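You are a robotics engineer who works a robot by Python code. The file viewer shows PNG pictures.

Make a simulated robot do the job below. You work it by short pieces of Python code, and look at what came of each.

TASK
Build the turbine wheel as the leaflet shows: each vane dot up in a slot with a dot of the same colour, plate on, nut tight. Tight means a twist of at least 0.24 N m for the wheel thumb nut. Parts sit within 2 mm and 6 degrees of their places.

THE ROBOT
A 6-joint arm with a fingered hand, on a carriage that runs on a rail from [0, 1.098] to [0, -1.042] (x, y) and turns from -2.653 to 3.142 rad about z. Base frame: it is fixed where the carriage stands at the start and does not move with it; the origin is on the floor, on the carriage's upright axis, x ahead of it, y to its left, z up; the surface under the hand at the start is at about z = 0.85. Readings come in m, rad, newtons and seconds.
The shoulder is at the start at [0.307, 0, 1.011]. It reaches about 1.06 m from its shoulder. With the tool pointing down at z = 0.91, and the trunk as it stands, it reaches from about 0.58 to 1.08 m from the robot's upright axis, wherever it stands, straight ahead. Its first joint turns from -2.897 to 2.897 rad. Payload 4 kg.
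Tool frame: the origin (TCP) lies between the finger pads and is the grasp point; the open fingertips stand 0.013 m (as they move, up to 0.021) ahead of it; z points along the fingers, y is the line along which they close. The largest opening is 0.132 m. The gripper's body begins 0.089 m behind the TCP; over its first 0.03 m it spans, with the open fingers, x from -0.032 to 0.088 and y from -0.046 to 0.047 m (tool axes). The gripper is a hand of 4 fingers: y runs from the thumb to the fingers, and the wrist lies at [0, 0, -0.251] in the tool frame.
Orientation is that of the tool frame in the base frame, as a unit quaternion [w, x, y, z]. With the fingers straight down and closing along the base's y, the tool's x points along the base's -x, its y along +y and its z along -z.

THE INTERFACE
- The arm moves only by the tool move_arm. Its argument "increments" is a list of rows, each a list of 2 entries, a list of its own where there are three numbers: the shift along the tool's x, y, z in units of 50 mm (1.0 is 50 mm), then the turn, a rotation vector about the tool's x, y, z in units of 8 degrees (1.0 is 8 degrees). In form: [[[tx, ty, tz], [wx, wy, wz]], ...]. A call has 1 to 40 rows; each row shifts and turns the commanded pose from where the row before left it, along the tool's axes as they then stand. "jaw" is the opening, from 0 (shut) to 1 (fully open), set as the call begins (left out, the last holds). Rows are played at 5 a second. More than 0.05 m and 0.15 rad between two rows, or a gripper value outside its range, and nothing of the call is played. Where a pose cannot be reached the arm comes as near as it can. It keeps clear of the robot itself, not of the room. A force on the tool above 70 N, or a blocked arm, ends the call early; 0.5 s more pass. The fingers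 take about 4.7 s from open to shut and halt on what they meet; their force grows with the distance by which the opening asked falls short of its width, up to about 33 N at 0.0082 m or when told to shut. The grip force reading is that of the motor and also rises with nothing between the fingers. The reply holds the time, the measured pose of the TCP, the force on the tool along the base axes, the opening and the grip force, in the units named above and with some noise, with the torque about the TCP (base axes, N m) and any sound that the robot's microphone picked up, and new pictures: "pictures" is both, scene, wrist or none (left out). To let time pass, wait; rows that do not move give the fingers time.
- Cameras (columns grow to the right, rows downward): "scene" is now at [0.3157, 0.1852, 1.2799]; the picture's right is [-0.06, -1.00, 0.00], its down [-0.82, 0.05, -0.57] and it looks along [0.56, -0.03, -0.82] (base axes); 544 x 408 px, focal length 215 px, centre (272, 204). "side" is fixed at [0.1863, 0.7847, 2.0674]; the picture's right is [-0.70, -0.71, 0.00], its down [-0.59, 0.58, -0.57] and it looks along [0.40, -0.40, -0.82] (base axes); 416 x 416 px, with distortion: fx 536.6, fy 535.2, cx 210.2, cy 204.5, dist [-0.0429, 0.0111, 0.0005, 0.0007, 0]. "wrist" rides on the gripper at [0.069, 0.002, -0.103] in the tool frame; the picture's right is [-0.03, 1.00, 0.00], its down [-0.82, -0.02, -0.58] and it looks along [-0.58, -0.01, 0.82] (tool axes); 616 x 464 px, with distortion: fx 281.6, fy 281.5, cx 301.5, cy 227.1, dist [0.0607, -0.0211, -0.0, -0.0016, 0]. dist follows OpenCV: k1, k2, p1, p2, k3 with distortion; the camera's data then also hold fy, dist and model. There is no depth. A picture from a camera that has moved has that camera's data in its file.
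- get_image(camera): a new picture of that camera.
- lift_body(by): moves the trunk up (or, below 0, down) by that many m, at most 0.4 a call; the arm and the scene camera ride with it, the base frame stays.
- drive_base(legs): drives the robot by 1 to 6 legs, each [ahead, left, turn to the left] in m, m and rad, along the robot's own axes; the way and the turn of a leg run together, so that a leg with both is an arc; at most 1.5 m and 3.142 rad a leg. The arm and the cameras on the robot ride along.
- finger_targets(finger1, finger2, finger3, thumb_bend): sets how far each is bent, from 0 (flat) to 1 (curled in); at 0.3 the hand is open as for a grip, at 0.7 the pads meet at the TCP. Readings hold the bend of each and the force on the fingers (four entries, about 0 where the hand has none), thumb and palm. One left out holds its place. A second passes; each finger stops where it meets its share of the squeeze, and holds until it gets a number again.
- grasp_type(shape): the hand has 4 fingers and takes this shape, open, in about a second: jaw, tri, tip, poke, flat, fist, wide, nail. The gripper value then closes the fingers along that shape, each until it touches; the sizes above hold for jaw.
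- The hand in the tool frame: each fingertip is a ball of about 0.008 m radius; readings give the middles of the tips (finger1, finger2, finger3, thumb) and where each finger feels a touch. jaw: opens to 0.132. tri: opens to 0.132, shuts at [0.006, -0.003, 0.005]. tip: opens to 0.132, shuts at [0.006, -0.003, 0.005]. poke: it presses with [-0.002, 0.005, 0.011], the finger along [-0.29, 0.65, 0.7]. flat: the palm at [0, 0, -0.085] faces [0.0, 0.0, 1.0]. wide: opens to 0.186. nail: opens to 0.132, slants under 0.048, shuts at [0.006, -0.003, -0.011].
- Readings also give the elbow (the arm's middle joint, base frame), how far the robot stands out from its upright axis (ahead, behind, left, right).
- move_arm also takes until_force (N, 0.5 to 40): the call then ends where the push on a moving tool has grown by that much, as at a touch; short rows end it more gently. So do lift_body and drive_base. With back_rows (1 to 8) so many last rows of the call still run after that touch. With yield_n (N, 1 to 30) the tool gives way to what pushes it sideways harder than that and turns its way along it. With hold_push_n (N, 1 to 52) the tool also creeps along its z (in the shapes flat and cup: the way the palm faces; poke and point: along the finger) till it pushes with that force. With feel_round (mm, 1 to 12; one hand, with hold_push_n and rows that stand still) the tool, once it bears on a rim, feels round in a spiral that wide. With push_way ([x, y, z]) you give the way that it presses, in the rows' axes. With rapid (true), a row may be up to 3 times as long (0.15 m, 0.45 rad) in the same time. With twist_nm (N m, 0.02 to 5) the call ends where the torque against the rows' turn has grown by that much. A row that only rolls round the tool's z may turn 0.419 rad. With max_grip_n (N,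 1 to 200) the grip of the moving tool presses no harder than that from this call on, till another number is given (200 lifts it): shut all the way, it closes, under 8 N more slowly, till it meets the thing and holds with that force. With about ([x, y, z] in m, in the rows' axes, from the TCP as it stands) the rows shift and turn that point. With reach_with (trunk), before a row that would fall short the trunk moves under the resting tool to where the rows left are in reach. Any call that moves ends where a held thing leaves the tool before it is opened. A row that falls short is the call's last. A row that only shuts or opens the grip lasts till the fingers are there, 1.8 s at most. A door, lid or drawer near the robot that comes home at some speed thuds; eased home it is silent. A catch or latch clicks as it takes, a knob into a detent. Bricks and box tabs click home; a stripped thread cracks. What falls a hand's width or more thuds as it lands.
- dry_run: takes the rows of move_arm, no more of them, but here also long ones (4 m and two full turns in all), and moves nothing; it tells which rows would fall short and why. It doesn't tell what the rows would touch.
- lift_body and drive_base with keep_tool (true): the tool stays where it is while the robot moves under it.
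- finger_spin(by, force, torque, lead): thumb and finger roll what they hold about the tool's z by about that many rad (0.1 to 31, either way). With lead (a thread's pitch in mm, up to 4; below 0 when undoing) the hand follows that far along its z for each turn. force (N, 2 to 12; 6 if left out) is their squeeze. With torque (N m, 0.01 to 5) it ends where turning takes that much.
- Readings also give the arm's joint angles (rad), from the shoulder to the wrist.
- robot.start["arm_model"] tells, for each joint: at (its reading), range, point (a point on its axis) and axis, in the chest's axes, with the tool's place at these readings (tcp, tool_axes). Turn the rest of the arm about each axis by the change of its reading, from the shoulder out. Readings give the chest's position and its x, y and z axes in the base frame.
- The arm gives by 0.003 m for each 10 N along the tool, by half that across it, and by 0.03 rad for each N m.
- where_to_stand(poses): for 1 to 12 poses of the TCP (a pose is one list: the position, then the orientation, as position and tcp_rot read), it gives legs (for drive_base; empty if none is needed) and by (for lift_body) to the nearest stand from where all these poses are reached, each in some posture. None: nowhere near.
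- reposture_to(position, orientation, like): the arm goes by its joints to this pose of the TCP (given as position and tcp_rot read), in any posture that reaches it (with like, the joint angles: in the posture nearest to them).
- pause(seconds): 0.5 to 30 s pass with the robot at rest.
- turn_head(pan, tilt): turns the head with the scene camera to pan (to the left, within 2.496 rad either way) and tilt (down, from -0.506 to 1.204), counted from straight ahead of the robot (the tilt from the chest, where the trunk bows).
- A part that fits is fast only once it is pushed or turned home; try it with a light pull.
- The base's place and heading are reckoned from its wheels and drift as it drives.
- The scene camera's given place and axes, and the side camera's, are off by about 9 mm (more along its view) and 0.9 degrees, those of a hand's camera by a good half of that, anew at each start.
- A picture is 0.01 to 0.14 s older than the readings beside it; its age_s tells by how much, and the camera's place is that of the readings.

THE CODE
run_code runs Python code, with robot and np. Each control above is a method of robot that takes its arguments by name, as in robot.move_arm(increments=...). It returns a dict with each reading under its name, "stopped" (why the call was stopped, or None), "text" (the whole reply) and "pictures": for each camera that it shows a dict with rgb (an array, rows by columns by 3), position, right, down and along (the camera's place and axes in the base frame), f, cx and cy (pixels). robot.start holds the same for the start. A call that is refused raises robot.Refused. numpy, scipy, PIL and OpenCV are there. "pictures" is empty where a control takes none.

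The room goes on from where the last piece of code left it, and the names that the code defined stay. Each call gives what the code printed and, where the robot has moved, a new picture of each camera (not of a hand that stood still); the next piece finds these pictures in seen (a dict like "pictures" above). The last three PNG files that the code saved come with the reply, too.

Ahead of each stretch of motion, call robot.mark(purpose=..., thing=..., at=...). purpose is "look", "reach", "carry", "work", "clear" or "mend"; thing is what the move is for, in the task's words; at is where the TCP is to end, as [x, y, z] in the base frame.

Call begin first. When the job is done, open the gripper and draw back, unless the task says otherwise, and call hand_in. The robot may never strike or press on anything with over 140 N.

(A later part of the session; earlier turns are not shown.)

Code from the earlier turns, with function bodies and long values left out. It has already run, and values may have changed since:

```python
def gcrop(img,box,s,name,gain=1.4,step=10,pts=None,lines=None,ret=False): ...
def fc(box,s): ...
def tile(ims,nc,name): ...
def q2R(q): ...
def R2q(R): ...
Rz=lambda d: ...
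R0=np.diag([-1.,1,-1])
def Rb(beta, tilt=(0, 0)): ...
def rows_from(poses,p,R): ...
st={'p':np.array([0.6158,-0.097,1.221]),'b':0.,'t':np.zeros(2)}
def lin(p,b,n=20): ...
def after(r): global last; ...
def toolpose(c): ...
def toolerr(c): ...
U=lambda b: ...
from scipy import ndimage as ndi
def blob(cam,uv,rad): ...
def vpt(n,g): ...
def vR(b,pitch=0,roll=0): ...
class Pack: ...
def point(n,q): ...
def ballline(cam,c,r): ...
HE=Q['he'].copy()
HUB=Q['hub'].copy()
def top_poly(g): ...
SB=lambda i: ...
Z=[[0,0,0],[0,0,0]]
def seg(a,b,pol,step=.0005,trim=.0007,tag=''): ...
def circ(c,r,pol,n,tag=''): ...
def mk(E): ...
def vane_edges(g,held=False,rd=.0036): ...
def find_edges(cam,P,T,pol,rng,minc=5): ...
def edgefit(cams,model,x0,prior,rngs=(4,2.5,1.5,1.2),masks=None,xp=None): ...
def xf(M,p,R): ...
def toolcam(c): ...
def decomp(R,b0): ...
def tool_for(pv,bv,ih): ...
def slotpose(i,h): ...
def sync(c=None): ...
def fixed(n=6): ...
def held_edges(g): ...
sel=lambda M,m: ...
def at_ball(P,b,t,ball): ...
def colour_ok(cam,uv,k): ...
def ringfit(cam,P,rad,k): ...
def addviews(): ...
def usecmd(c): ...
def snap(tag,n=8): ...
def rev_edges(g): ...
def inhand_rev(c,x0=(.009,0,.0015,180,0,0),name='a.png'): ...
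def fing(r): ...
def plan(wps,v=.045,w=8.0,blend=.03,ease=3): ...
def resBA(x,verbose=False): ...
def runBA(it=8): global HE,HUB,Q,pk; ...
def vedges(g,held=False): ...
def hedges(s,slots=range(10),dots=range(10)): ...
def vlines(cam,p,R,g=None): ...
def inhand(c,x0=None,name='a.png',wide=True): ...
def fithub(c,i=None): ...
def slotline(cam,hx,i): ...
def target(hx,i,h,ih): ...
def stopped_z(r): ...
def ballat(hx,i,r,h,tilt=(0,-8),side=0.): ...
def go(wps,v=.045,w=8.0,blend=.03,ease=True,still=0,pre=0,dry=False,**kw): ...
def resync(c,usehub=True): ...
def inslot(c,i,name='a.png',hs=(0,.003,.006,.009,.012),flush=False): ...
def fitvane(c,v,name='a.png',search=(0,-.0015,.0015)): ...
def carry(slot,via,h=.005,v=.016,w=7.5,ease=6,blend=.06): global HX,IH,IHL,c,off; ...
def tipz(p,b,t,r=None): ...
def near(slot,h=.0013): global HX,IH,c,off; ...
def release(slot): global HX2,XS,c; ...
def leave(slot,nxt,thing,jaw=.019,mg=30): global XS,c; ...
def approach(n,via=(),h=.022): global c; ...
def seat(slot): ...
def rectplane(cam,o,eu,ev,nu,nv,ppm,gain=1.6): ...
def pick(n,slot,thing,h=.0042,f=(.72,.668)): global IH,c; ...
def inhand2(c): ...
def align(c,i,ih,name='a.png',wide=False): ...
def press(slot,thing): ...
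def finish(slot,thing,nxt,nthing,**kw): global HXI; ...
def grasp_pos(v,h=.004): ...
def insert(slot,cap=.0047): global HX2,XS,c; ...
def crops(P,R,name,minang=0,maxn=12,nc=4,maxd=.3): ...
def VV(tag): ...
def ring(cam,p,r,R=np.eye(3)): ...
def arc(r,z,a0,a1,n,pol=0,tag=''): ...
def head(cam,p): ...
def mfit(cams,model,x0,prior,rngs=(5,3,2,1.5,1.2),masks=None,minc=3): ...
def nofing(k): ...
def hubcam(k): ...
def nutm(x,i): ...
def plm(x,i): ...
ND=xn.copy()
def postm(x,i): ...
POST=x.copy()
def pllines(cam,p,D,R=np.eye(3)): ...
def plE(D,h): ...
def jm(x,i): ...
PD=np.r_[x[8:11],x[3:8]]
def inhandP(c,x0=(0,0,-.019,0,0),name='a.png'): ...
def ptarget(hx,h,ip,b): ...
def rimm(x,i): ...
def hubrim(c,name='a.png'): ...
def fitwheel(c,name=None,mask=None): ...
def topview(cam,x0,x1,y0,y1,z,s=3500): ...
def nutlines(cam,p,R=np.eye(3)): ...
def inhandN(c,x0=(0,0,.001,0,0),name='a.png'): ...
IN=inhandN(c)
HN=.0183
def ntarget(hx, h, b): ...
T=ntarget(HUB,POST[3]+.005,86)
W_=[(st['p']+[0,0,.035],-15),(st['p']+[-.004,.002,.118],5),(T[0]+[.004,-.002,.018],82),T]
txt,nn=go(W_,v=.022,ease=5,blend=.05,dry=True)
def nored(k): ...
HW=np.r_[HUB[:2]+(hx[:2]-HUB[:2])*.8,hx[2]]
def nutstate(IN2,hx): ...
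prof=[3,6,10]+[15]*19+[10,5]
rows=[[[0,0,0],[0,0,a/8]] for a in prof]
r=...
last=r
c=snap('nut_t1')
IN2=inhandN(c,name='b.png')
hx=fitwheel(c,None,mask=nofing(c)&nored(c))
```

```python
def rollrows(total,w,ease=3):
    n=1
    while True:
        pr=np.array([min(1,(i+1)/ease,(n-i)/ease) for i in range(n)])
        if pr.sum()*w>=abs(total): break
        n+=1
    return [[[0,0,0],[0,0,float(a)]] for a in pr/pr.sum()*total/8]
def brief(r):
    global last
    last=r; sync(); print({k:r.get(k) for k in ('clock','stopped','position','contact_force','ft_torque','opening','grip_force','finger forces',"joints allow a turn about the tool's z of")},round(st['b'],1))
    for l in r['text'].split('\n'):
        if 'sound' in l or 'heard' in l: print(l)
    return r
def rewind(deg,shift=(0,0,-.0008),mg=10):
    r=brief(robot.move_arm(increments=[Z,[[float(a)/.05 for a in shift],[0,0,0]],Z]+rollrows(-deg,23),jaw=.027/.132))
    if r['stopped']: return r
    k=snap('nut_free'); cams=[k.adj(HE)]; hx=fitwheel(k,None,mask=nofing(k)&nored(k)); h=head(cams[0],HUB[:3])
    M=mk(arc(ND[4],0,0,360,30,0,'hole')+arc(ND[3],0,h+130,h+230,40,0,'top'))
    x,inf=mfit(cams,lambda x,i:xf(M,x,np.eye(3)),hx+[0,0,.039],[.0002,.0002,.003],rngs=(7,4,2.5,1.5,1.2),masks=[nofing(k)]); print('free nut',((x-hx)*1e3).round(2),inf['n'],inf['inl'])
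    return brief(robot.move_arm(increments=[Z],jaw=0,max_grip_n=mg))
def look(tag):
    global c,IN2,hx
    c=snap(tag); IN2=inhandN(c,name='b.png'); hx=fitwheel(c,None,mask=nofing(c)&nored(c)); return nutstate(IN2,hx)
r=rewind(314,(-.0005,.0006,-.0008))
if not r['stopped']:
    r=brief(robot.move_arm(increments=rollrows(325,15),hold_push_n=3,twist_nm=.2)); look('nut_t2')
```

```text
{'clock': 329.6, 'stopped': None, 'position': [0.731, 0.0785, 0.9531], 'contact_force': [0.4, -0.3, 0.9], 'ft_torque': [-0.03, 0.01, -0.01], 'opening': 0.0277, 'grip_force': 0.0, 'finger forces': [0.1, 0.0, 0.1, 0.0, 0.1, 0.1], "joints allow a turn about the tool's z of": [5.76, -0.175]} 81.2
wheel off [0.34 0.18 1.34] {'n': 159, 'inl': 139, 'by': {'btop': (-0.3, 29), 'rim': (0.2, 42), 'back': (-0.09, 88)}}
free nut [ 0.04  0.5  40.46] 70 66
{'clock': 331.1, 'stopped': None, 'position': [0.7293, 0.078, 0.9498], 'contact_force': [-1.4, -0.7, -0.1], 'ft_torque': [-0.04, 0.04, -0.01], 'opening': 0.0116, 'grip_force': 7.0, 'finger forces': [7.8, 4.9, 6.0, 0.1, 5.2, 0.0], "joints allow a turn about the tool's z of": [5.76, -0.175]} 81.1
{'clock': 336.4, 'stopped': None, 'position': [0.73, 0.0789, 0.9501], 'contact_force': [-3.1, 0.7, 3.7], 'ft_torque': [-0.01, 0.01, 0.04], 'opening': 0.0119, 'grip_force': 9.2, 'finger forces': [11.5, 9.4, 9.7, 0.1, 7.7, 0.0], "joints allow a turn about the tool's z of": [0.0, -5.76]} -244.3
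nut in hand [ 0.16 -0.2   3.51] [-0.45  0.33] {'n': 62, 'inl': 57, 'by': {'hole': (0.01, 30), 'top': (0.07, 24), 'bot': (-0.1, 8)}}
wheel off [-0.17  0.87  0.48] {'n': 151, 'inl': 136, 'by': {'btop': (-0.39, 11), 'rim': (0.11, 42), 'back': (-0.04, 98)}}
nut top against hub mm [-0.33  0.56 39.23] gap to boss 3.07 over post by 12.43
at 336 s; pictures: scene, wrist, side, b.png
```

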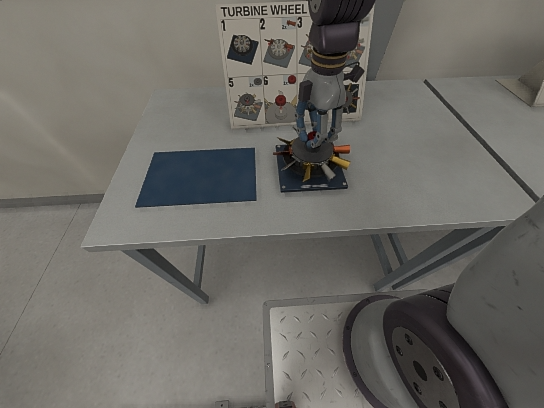

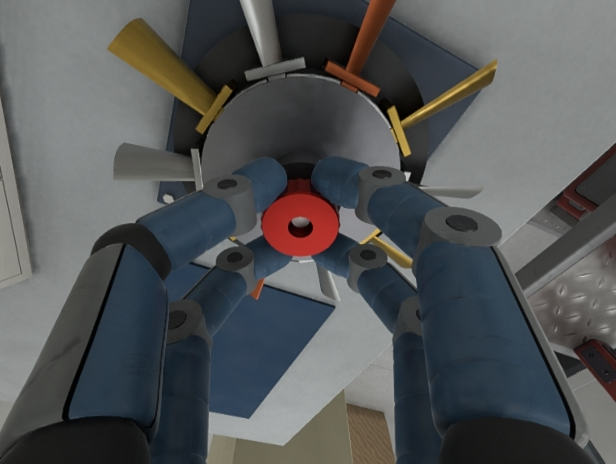

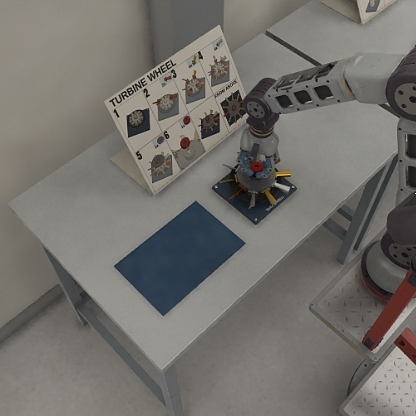

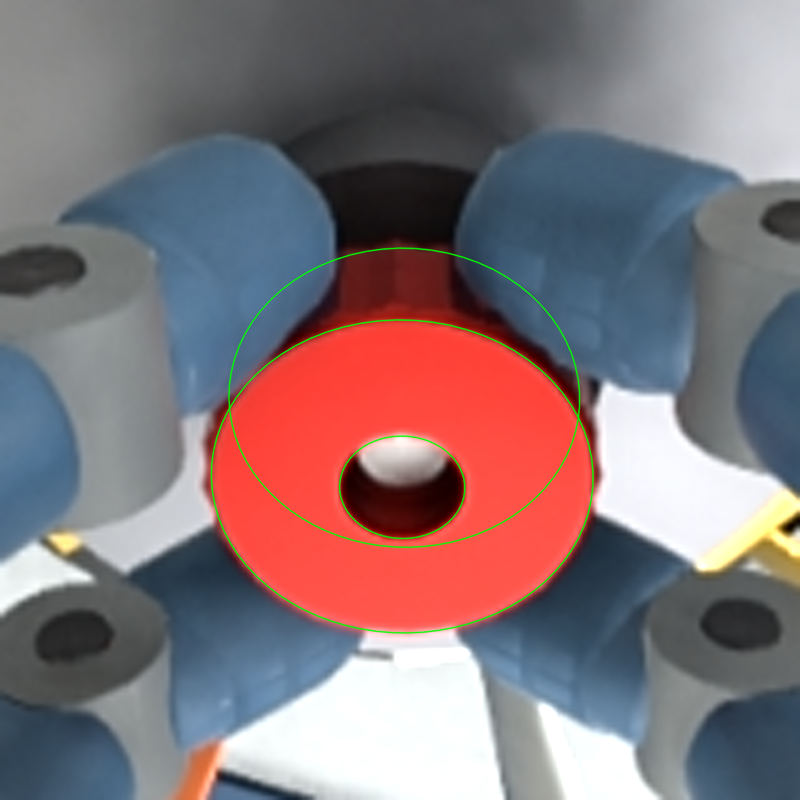

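```python
r=rewind(324,(0,0,-.002))
if not r['stopped']:
    r=brief(robot.move_arm(increments=rollrows(324,15),hold_push_n=3,twist_nm=.2)); look('nut_t3')
```

```text
{'clock': 341.8, 'stopped': None, 'position': [0.7306, 0.0776, 0.9512], 'contact_force': [0.5, 0.0, 0.9], 'ft_torque': [0.01, 0.01, -0.02], 'opening': 0.0292, 'grip_force': 0.1, 'finger forces': [0.0, 0.0, 0.0, 0.0, 0.1, 0.0], "joints allow a turn about the tool's z of": [5.76, -0.175]} 80.0
wheel off [ 0.11 -0.31  0.31] {'n': 161, 'inl': 136, 'by': {'btop': (-0.39, 29), 'rim': (0.19, 42), 'back': (-0.07, 90)}}
free nut [-0.05  0.42 39.41] 69 66
{'clock': 343.4, 'stopped': None, 'position': [0.7304, 0.0777, 0.9508], 'contact_force': [-0.7, -0.8, 0.1], 'ft_torque': [-0.07, 0.04, -0.02], 'opening': 0.0126, 'grip_force': 7.5, 'finger forces': [6.3, 5.0, 4.7, 0.0, 5.4, 0.1], "joints allow a turn about the tool's z of": [5.76, -0.175]} 79.9
{'clock': 348.6, 'stopped': None, 'position': [0.729, 0.0774, 0.9472], 'contact_force': [-0.2, -1.0, 4.0], 'ft_torque': [0.02, 0.05, 0.03], 'opening': 0.0121, 'grip_force': 10.6, 'finger forces': [13.8, 8.3, 13.7, 0.0, 8.7, 0.0], "joints allow a turn about the tool's z of": [0.0, -5.76]} -244.3
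nut in hand [ 0.44 -0.56  4.07] [-0.83 -0.4 ] {'n': 59, 'inl': 54, 'by': {'hole': (0.01, 30), 'top': (0.01, 24), 'bot': (-0.33, 5)}}
wheel off [-1.03 -0.09 -0.66] {'n': 148, 'inl': 135, 'by': {'btop': (-0.45, 7), 'rim': (0.09, 42), 'back': (0.0, 99)}}
nut top against hub mm [-0.27  0.46 38.03] gap to boss 1.87 over post by 13.63
at 349 s; pictures: scene, wrist, side, b.png
```

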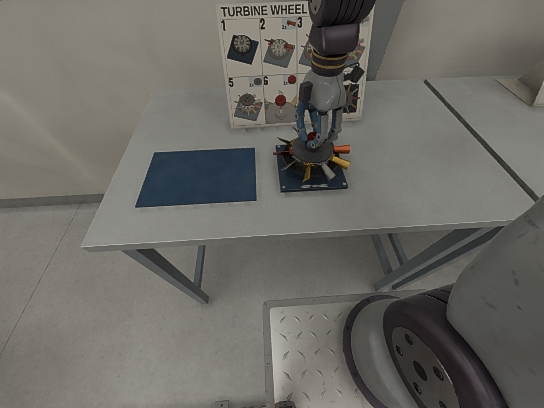

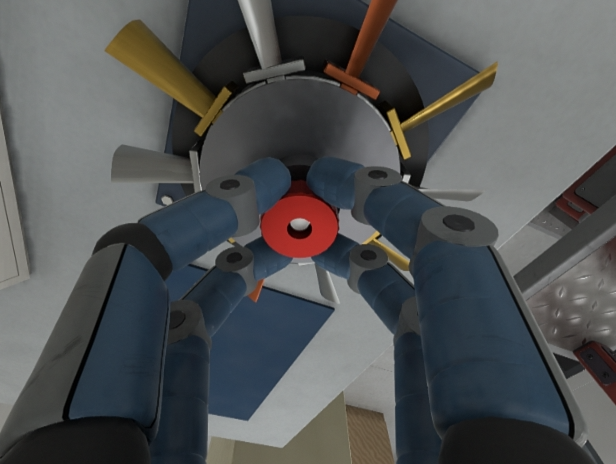

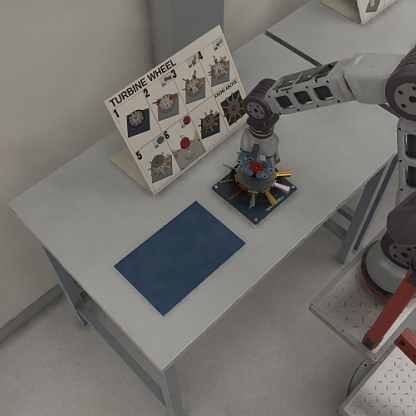

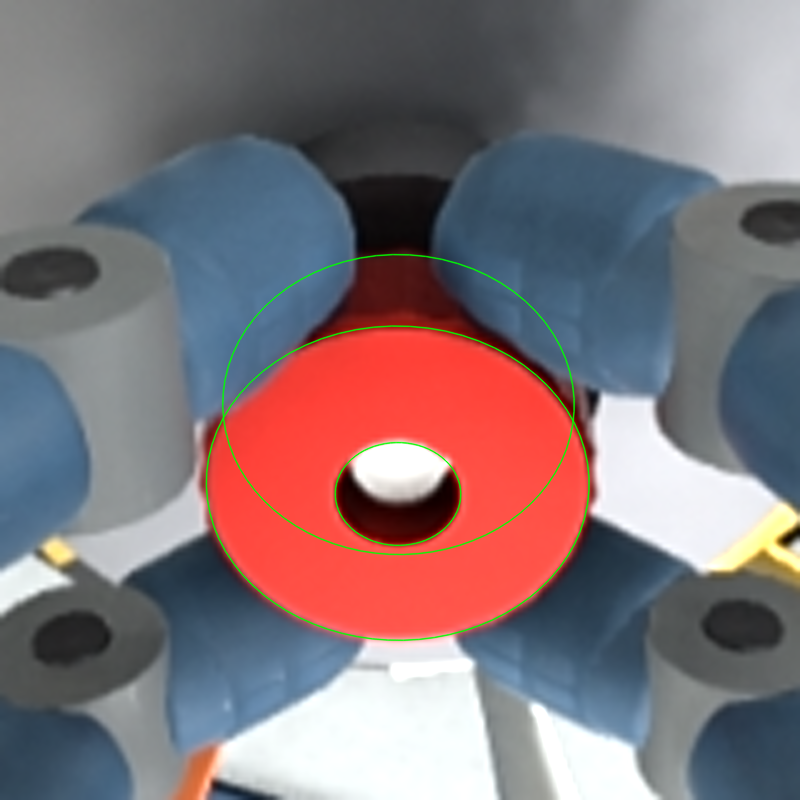

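```python
r=rewind(324,(0,0,-.003))
if not r['stopped']:
    prof=[5,10]+[15]*12+[13,11]+[9]*11+[6]; print(sum(prof))
    r=brief(robot.move_arm(increments=[[[0,0,0],[0,0,a/8]] for a in prof],hold_push_n=1.5,twist_nm=.16)); look('nut_t4')
```

```text
{'clock': 353.5, 'stopped': None, 'position': [0.7307, 0.0781, 0.9511], 'contact_force': [0.1, -0.6, 0.3], 'ft_torque': [-0.02, 0.02, -0.02], 'opening': 0.026, 'grip_force': 0.0, 'finger forces': [0.0, 0.1, 0.1, 0.1, 0.0, 0.1], "joints allow a turn about the tool's z of": [5.76, -0.175]} 80.2
wheel off [0.41 0.42 0.68] {'n': 155, 'inl': 127, 'by': {'btop': (-0.39, 32), 'rim': (0.14, 42), 'back': (-0.06, 81)}}
free nut [-0.04  0.27 38.31] 67 65
{'clock': 355.4, 'stopped': None, 'position': [0.7288, 0.0779, 0.9494], 'contact_force': [1.4, -1.0, 0.4], 'ft_torque': [0.0, -0.03, 0.05], 'opening': 0.0084, 'grip_force': 7.9, 'finger forces': [6.0, 6.4, 6.4, 0.0, 7.4, 0.0], "joints allow a turn about the tool's z of": [5.76, -0.175]} 80.0
324
{'clock': 361.5, 'stopped': None, 'position': [0.7296, 0.0767, 0.949], 'contact_force': [0.0, -0.6, 3.1], 'ft_torque': [0.0, 0.02, 0.02], 'opening': 0.0074, 'grip_force': 7.7, 'finger forces': [8.1, 9.1, 9.7, 0.1, 9.8, 0.1], "joints allow a turn about the tool's z of": [0.0, -5.76]} -244.0
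nut in hand [0.64 0.12 2.7 ] [-0.23 -0.46] {'n': 59, 'inl': 54, 'by': {'hole': (0.07, 30), 'top': (-0.04, 23), 'bot': (-0.3, 6)}}
wheel off [-1.19 -0.83  0.93] {'n': 148, 'inl': 140, 'by': {'btop': (-0.3, 8), 'rim': (0.09, 42), 'back': (-0.04, 98)}}
nut top against hub mm [-0.2   0.35 36.87] gap to boss 0.72 over post by 14.79
at 362 s; pictures: scene, wrist, side, b.png
```

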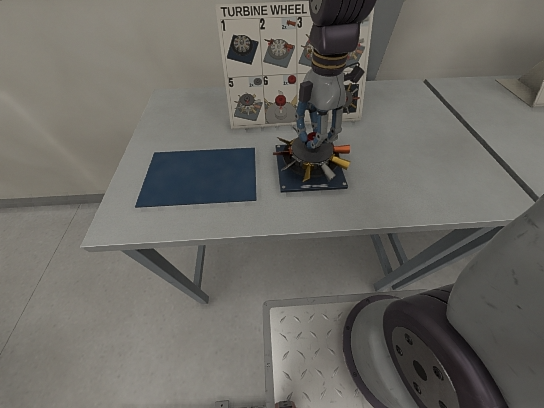

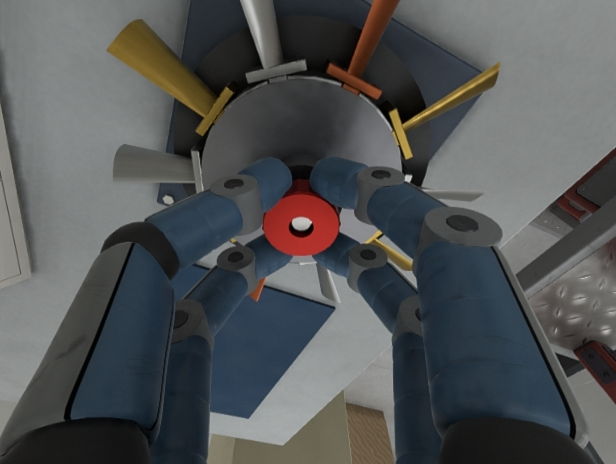

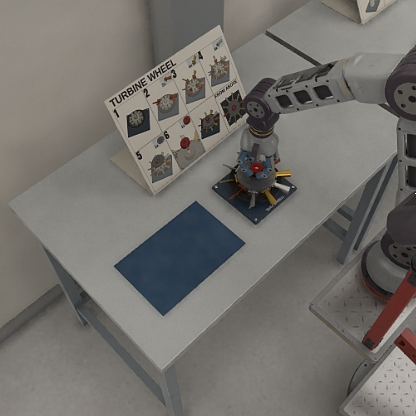

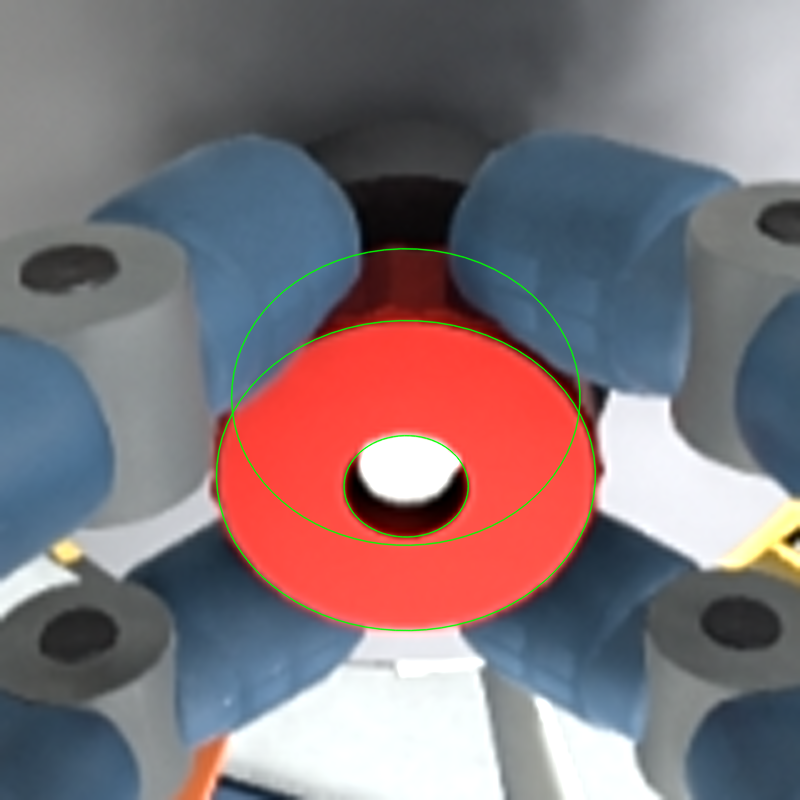

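```python
r=rewind(320,(0,0,-.0012))
if not r['stopped']:
    prof=[4]+[8]*39
    r=brief(robot.move_arm(increments=[[[0,0,0],[0,0,a/8]] for a in prof],hold_push_n=1.5,twist_nm=.14)); print(r['text']); look('nut_t5')
```

```text
{'clock': 366.8, 'stopped': None, 'position': [0.7308, 0.0787, 0.949], 'contact_force': [-0.7, 0.0, 1.2], 'ft_torque': [-0.04, -0.01, 0.0], 'opening': 0.0279, 'grip_force': 0.1, 'finger forces': [0.0, 0.0, 0.1, 0.1, 0.0, 0.0], "joints allow a turn about the tool's z of": [5.585, -0.175]} 76.0
wheel off [0.51 0.41 1.27] {'n': 144, 'inl': 109, 'by': {'btop': (-0.09, 30), 'rim': (0.21, 42), 'back': (-0.07, 72)}}
free nut [ 0.19  0.3  36.09] 67 61
{'clock': 368.3, 'stopped': None, 'position': [0.7312, 0.0788, 0.9485], 'contact_force': [1.9, 0.3, -0.4], 'ft_torque': [-0.03, -0.03, 0.06], 'opening': 0.0124, 'grip_force': 7.5, 'finger forces': [5.8, 5.2, 6.2, 0.1, 6.1, 0.0], "joints allow a turn about the tool's z of": [5.585, -0.175]} 76.0
{'clock': 374.3, 'stopped': 'stopped in row 27: the torque grew by the amount asked; the commanded pose is now the measured one', 'position': [0.7281, 0.0771, 0.9464], 'contact_force': [0.7, -0.4, 0.1], 'ft_torque': [0.09, -0.03, 0.09], 'opening': 0.0115, 'grip_force': 10.3, 'finger forces': [16.2, 10.4, 11.4, 0.0, 11.2, 0.0], "joints allow a turn about the tool's z of": [2.094, -3.84]} -127.3
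clock: 374.3
position: [0.7281, 0.0771, 0.9464]
tcp_rot: [0.001, 0.896, 0.444, 0.001]
contact_force: [0.7, -0.4, 0.1]
ft_torque: [0.09, -0.03, 0.09]
opening: 0.0115
grip_force: 10.3
shape: tip
bend: [0.67, 0.69, 0.7, 0.66]
finger forces: [16.2, 10.4, 11.4, 0.0, 11.2, 0.0]
fingertips: [[0.0184, 0.0145, 0.0039], [-0.0183, 0.0104, 0.0043], [-0.0183, -0.0093, 0.0042], [0.0187, -0.0131, 0.0052]]
touch: [[0.0149, 0.0099, 0.004], [-0.0132, 0.0093, 0.0044], [-0.0135, -0.008, 0.0039], [0.0151, -0.0088, 0.0053]]
joint angles: [-0.18, 0.194, 0.0, 2.107, -0.002, 0.838, 0.833]
elbow: [0.4257, 0.0227, 1.4181]
joints allow a turn about the tool's z of: [2.094, -3.84]
trunk travel left (down, up): [-0.325, 0.303]
robot x, y, heading: [-0.0011, 0.0008, 0.0]
stands out: [0.796, 0.3, 1.328, 1.272]
chest position: [0.3063, 0.0015, 1.0111]
chest axes: [[1.0, 0.0001, 0.0], [-0.0001, 1.0, 0.0], [0.0, 0.0, 1.0]]
head pan, tilt: [-0.061, 0.97]
stopped in row 27: the torque grew by the amount asked; the commanded pose is now the measured one
nut in hand [-0.62  0.51  3.05] [-0.5   0.51] {'n': 58, 'inl': 50, 'by': {'hole': (0.01, 29), 'top': (0.06, 18), 'bot': (0.01, 11)}}
wheel off [-1.35  0.03 -0.53] {'n': 105, 'inl': 101, 'by': {'btop': (-0.09, 10), 'rim': (0.1, 28), 'back': (-0.0, 67)}}
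nut top against hub mm [-0.38 -0.45 36.08] gap to boss -0.07 over post by 15.58
at 374 s; pictures: scene, wrist, side, b.png
```

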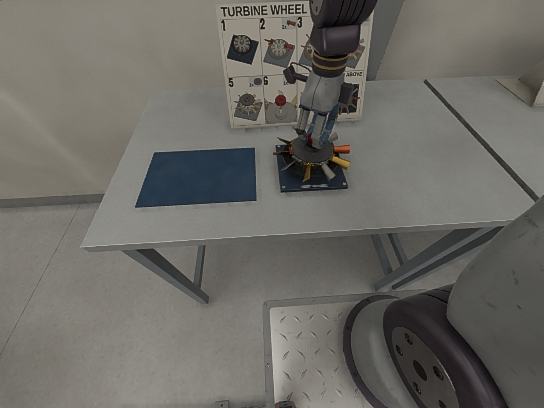

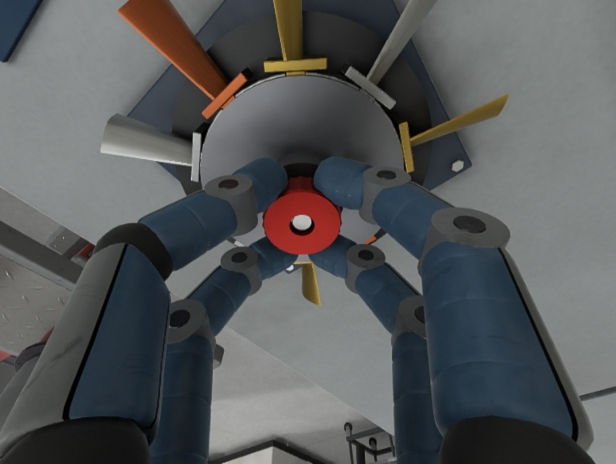

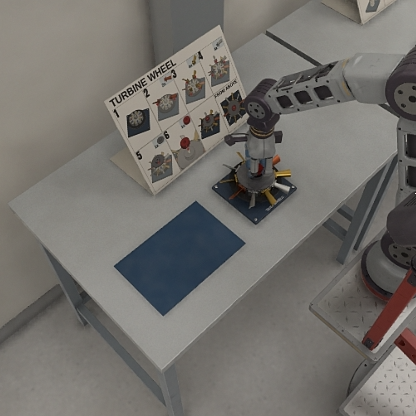

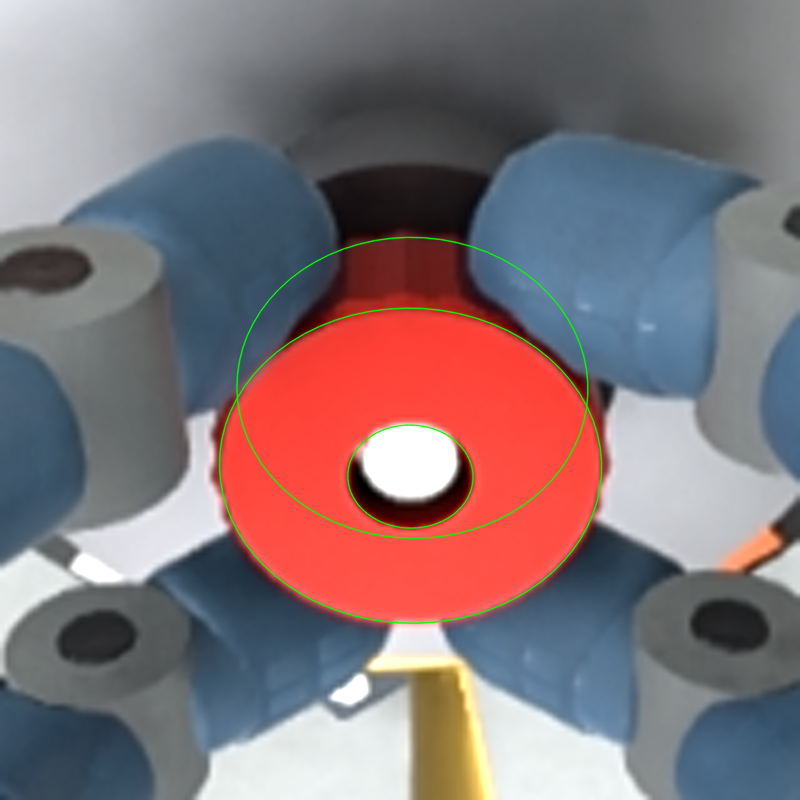

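```python
b_seat=st['b']
r=brief(robot.move_arm(increments=[[[0,0,0],[0,0,2.5/8]]]*36,jaw=0,max_grip_n=14,twist_nm=.25)); print(r['text']); print('turned',b_seat-st['b']); look('nut_t6')
```

```text
{'clock': 376.8, 'stopped': 'stopped in row 6: the torque grew by the amount asked; the commanded pose is now the measured one', 'position': [0.7277, 0.0774, 0.9462], 'contact_force': [-0.4, -1.3, 0.2], 'ft_torque': [0.04, -0.01, 0.24], 'opening': 0.0111, 'grip_force': 13.7, 'finger forces': [24.7, 12.8, 19.4, 0.0, 15.6, 0.0], "joints allow a turn about the tool's z of": [1.92, -4.014]} -138.2
clock: 376.8
position: [0.7277, 0.0774, 0.9462]
tcp_rot: [-0.002, 0.934, 0.357, 0.003]
contact_force: [-0.4, -1.3, 0.2]
ft_torque: [0.04, -0.01, 0.24]
opening: 0.0111
grip_force: 13.7
shape: tip
bend: [0.67, 0.7, 0.71, 0.66]
finger forces: [24.7, 12.8, 19.4, 0.0, 15.6, 0.0]
fingertips: [[0.0183, 0.0129, 0.0038], [-0.0179, 0.0088, 0.0039], [-0.018, -0.008, 0.0038], [0.0181, -0.0138, 0.0052]]
touch: [[0.0155, 0.0109, 0.0041], [-0.0145, 0.0071, 0.0037], [-0.0136, -0.007, 0.0039], [0.0148, -0.0094, 0.0049]]
joint angles: [-0.178, 0.194, 0.0, 2.108, 0.007, 0.834, 1.012]
elbow: [0.4275, 0.02, 1.4185]
joints allow a turn about the tool's z of: [1.92, -4.014]
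trunk travel left (down, up): [-0.325, 0.303]
robot x, y, heading: [-0.0011, 0.0008, 0.0]
stands out: [0.807, 0.3, 1.328, 1.272]
chest position: [0.3063, 0.0015, 1.0111]
chest axes: [[1.0, 0.0, 0.0], [0.0, 1.0, 0.0], [0.0, 0.0, 1.0]]
head pan, tilt: [-0.061, 0.97]
stopped in row 6: the torque grew by the amount asked; the commanded pose is now the measured one
turned 10.883706441405636
nut in hand [-0.9   0.63  3.42] [-1.21  0.1 ] {'n': 58, 'inl': 49, 'by': {'hole': (-0.0, 30), 'top': (0.12, 18), 'bot': (-0.07, 10)}}
wheel off [-1.37  0.13 -0.31] {'n': 146, 'inl': 135, 'by': {'btop': (0.02, 11), 'rim': (0.11, 42), 'back': (-0.01, 93)}}
nut top against hub mm [-0.45 -0.32 36.03] gap to boss -0.12 over post by 15.63
at 377 s; pictures: scene, wrist, side, b.png
```

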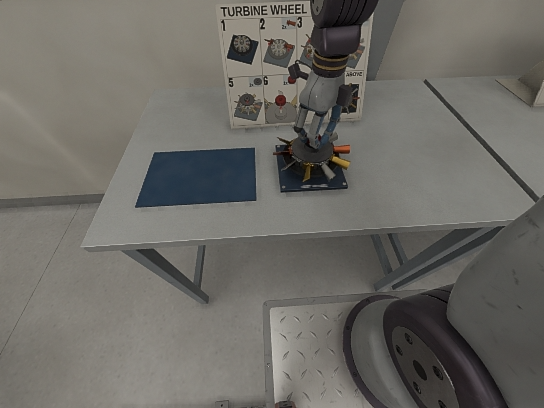

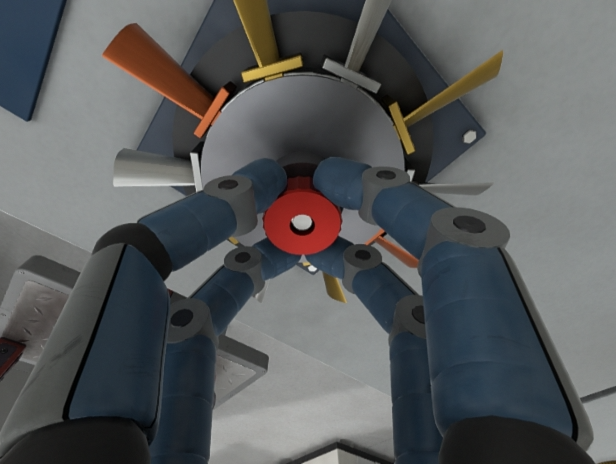

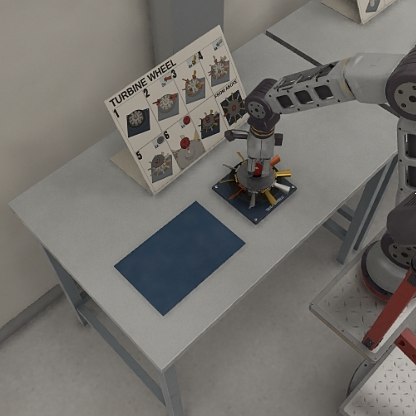

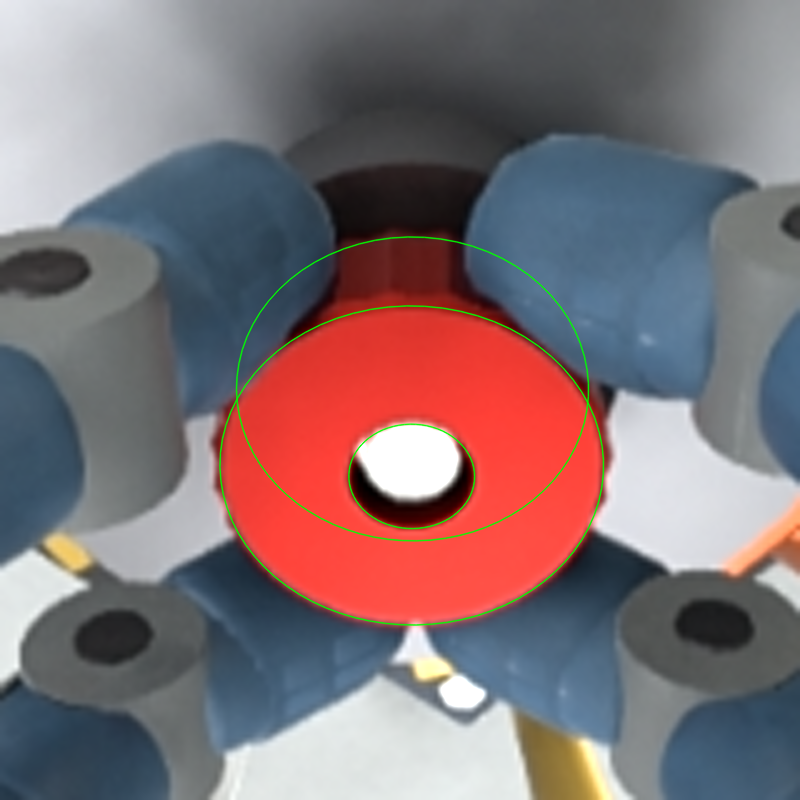

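```python
r=brief(robot.move_arm(increments=[[[0,0,0],[0,0,1.5/8]]]*4,twist_nm=.18)); print(r['text']); print('turned',b_seat-st['b']); look('nut_t7')
```

```text
{'clock': 379.2, 'stopped': None, 'position': [0.7279, 0.0775, 0.9461], 'contact_force': [0.4, 2.5, 2.8], 'ft_torque': [0.03, 0.08, 0.4], 'opening': 0.0114, 'grip_force': 13.6, 'finger forces': [29.3, 12.3, 22.8, 0.0, 15.1, 0.1], "joints allow a turn about the tool's z of": [1.745, -4.014]} -143.7
clock: 379.2
position: [0.7279, 0.0775, 0.9461]
tcp_rot: [-0.004, 0.95, 0.311, 0.0]
contact_force: [0.4, 2.5, 2.8]
ft_torque: [0.03, 0.08, 0.4]
opening: 0.0114
grip_force: 13.6
shape: tip
bend: [0.68, 0.7, 0.7, 0.66]
finger forces: [29.3, 12.3, 22.8, 0.0, 15.1, 0.1]
fingertips: [[0.0183, 0.0129, 0.0038], [-0.0179, 0.0088, 0.0039], [-0.018, -0.008, 0.0038], [0.0183, -0.0136, 0.0051]]
touch: [[0.015, 0.0098, 0.0041], [-0.0144, 0.0073, 0.0044], [-0.0139, -0.0062, 0.0039], [0.0147, -0.0103, 0.0046]]
joint angles: [-0.175, 0.195, 0.0, 2.107, 0.012, 0.84, 1.105]
elbow: [0.4268, 0.0194, 1.418]
joints allow a turn about the tool's z of: [1.745, -4.014]
trunk travel left (down, up): [-0.325, 0.303]
robot x, y, heading: [-0.0011, 0.0008, 0.0]
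stands out: [0.812, 0.3, 1.328, 1.273]
chest position: [0.3062, 0.0016, 1.0112]
chest axes: [[1.0, 0.0002, 0.0], [-0.0002, 1.0, -0.0001], [0.0, 0.0001, 1.0]]
head pan, tilt: [-0.061, 0.97]
turned 16.466491379077908
nut in hand [-0.8   0.53  3.6 ] [-0.48  0.55] {'n': 60, 'inl': 49, 'by': {'hole': (-0.0, 30), 'top': (0.1, 20), 'bot': (-0.07, 10)}}
wheel off [-1.41  0.05 -0.55] {'n': 149, 'inl': 135, 'by': {'btop': (0.01, 11), 'rim': (0.1, 42), 'back': (-0.0, 96)}}
nut top against hub mm [-0.31 -0.23 36.34] gap to boss 0.19 over post by 15.32
at 379 s; pictures: scene, wrist, side, b.png
```

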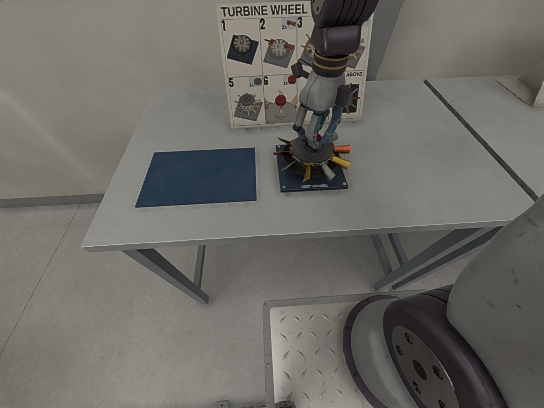

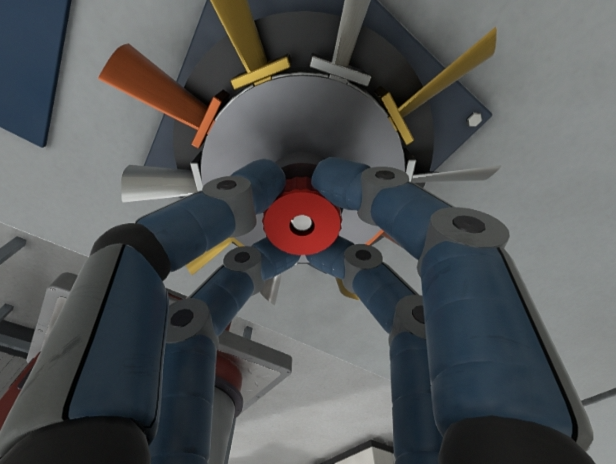

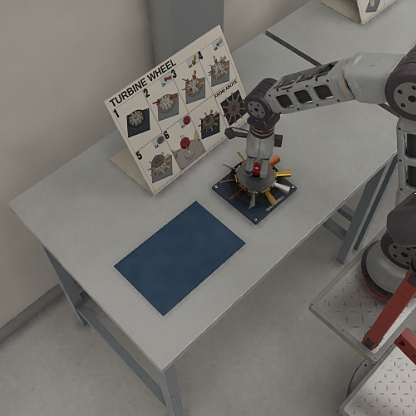

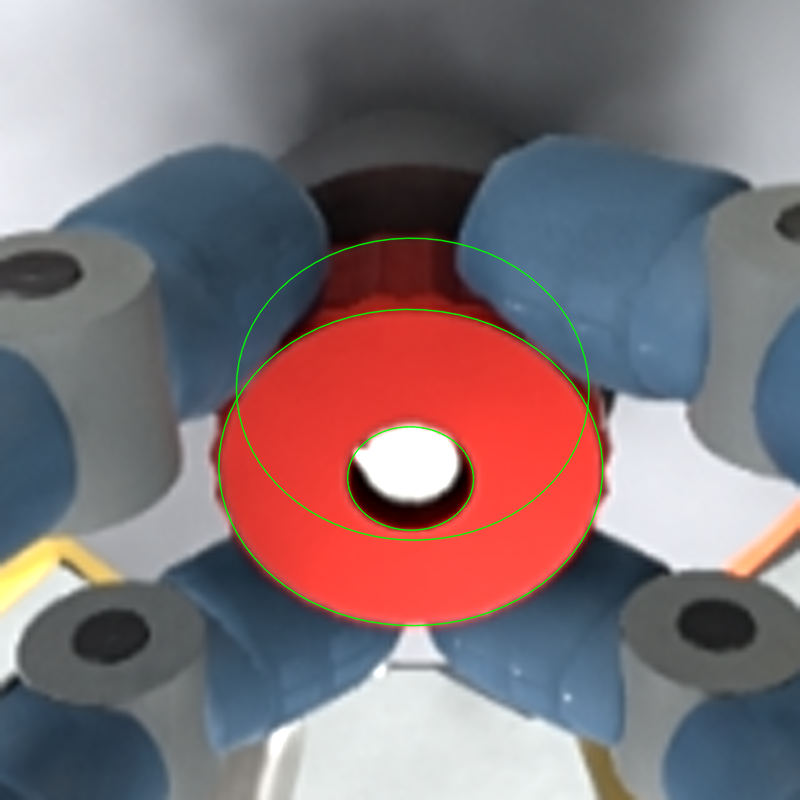

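```python
pe=st['p']+[0,0,.13]
robot.mark(purpose='clear',thing='wheel thumb nut',at=[float(a) for a in pe])
r=go([(pe,st['b'],(0,0))],v=.03,ease=4,pre=4,jaw=.06/.132,max_grip_n=200); fing(r)
c=snap('final'); cam=c.adj(HE); hx=fitwheel(c,None,mask=nofing(c)&nored(c))
u=cam.proj(HUB[:3])[0]
L=[ring(cam,hx+[0,0,z],r_) for r_,z in ((PD[3],PD[4]),(ND[3],PD[6]+HN))]
gcrop(c.rgb,(u[0]-150,u[1]-140,u[0]+150,u[1]+120),3.5,'a.png',gain=1.7,step=0,lines=L)
sc,sd=fixed(); ims=[]
for k in (sc,sd):
    u=k.proj(HUB[:3])[0]; ims.append(gcrop(k.rgb,(u[0]-50,u[1]-42,u[0]+50,u[1]+48),6,None,gain=1.6,step=0,ret=True))
tile(ims,2,'b.png')
```

```text
t 383.4 stop None pos [0.7284 0.0774 1.076 ] err mm [ 0.5 -0.1 -0.1] deg [ 0.04 -0.11 -0.87] F [-0.5, -0.3, -0.3] T [-0.03, 0.0, -0.01] open 0.0596 grip 0.1
bend [0.52, 0.52, 0.52, 0.52] forces [0.0, 0.1, 0.0, 0.0, 0.1, 0.1] meanF None
tips [[18.1, 38.2, 4.9], [-18.0, 38.1, 5.0], [-17.9, -36.8, 5.9], [18.5, -38.6, 5.3]]
touch []
pose differs (array([ 1.38,  0.34, -0.62]), array([-0.07, -0.17, -0.79]))
wheel off [-1.75  0.55  0.33] {'n': 215, 'inl': 180, 'by': {'post': (0.2, 24), 'btop': (0.2, 62), 'rim': (0.2, 42), 'back': (-0.05, 87)}}
at 383 s; pictures: scene, wrist, side, a.png, b.png
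```

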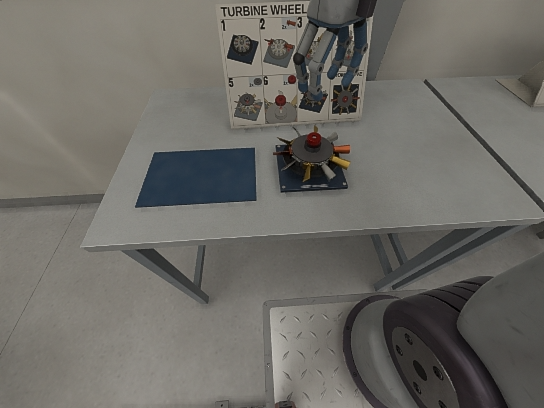

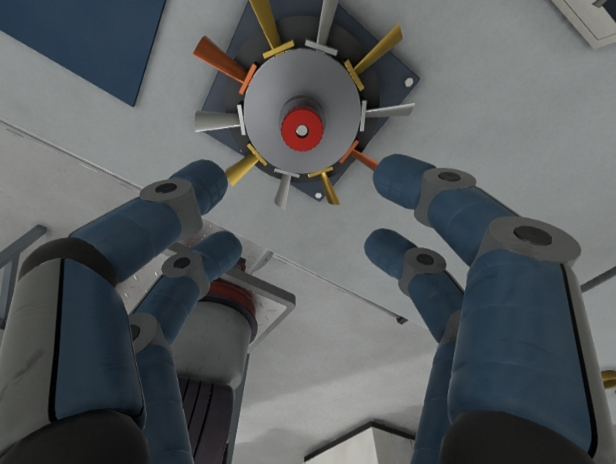

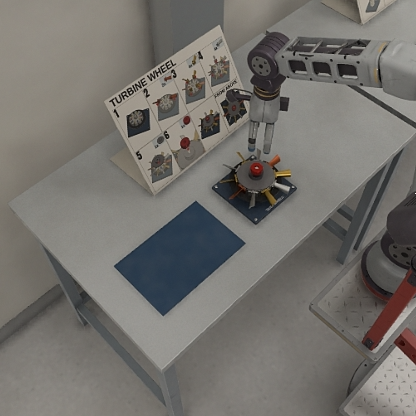

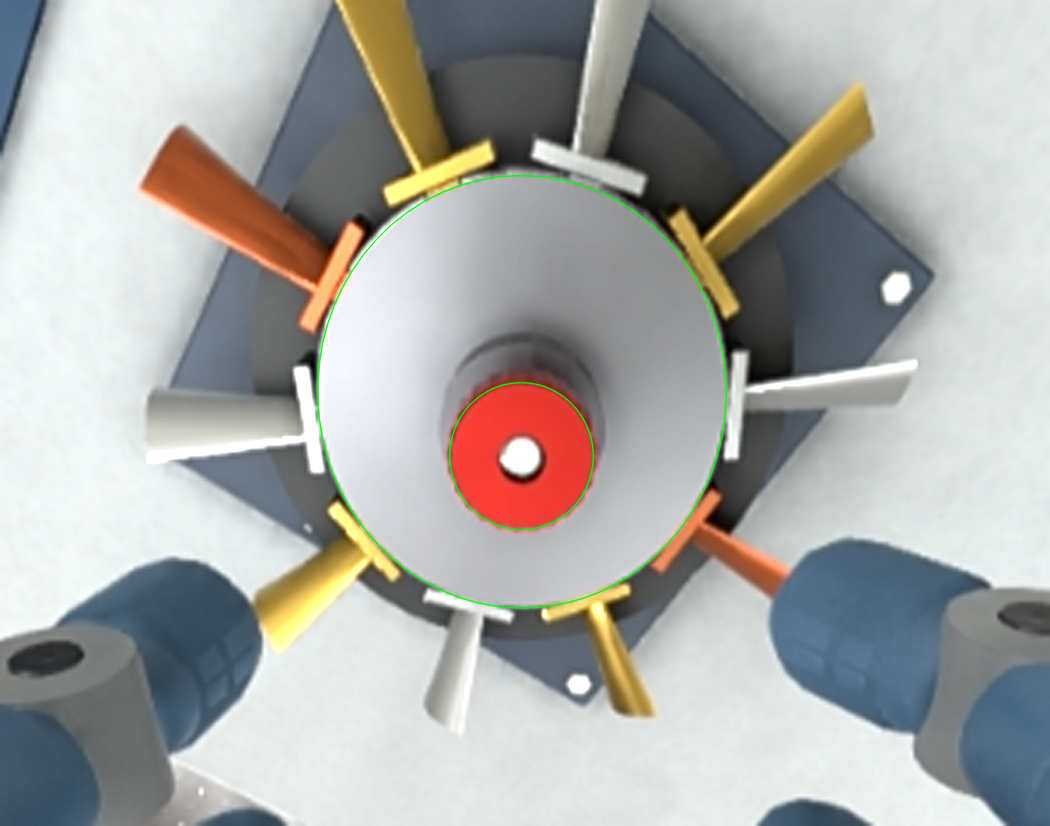

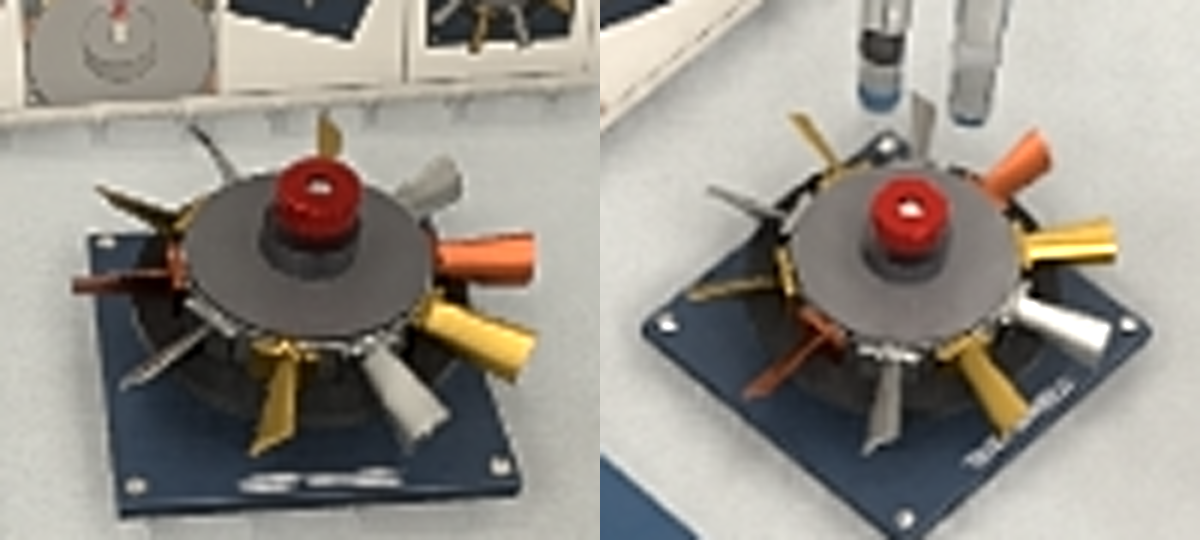

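Request:
hand_in()

```text
Handed in.
```

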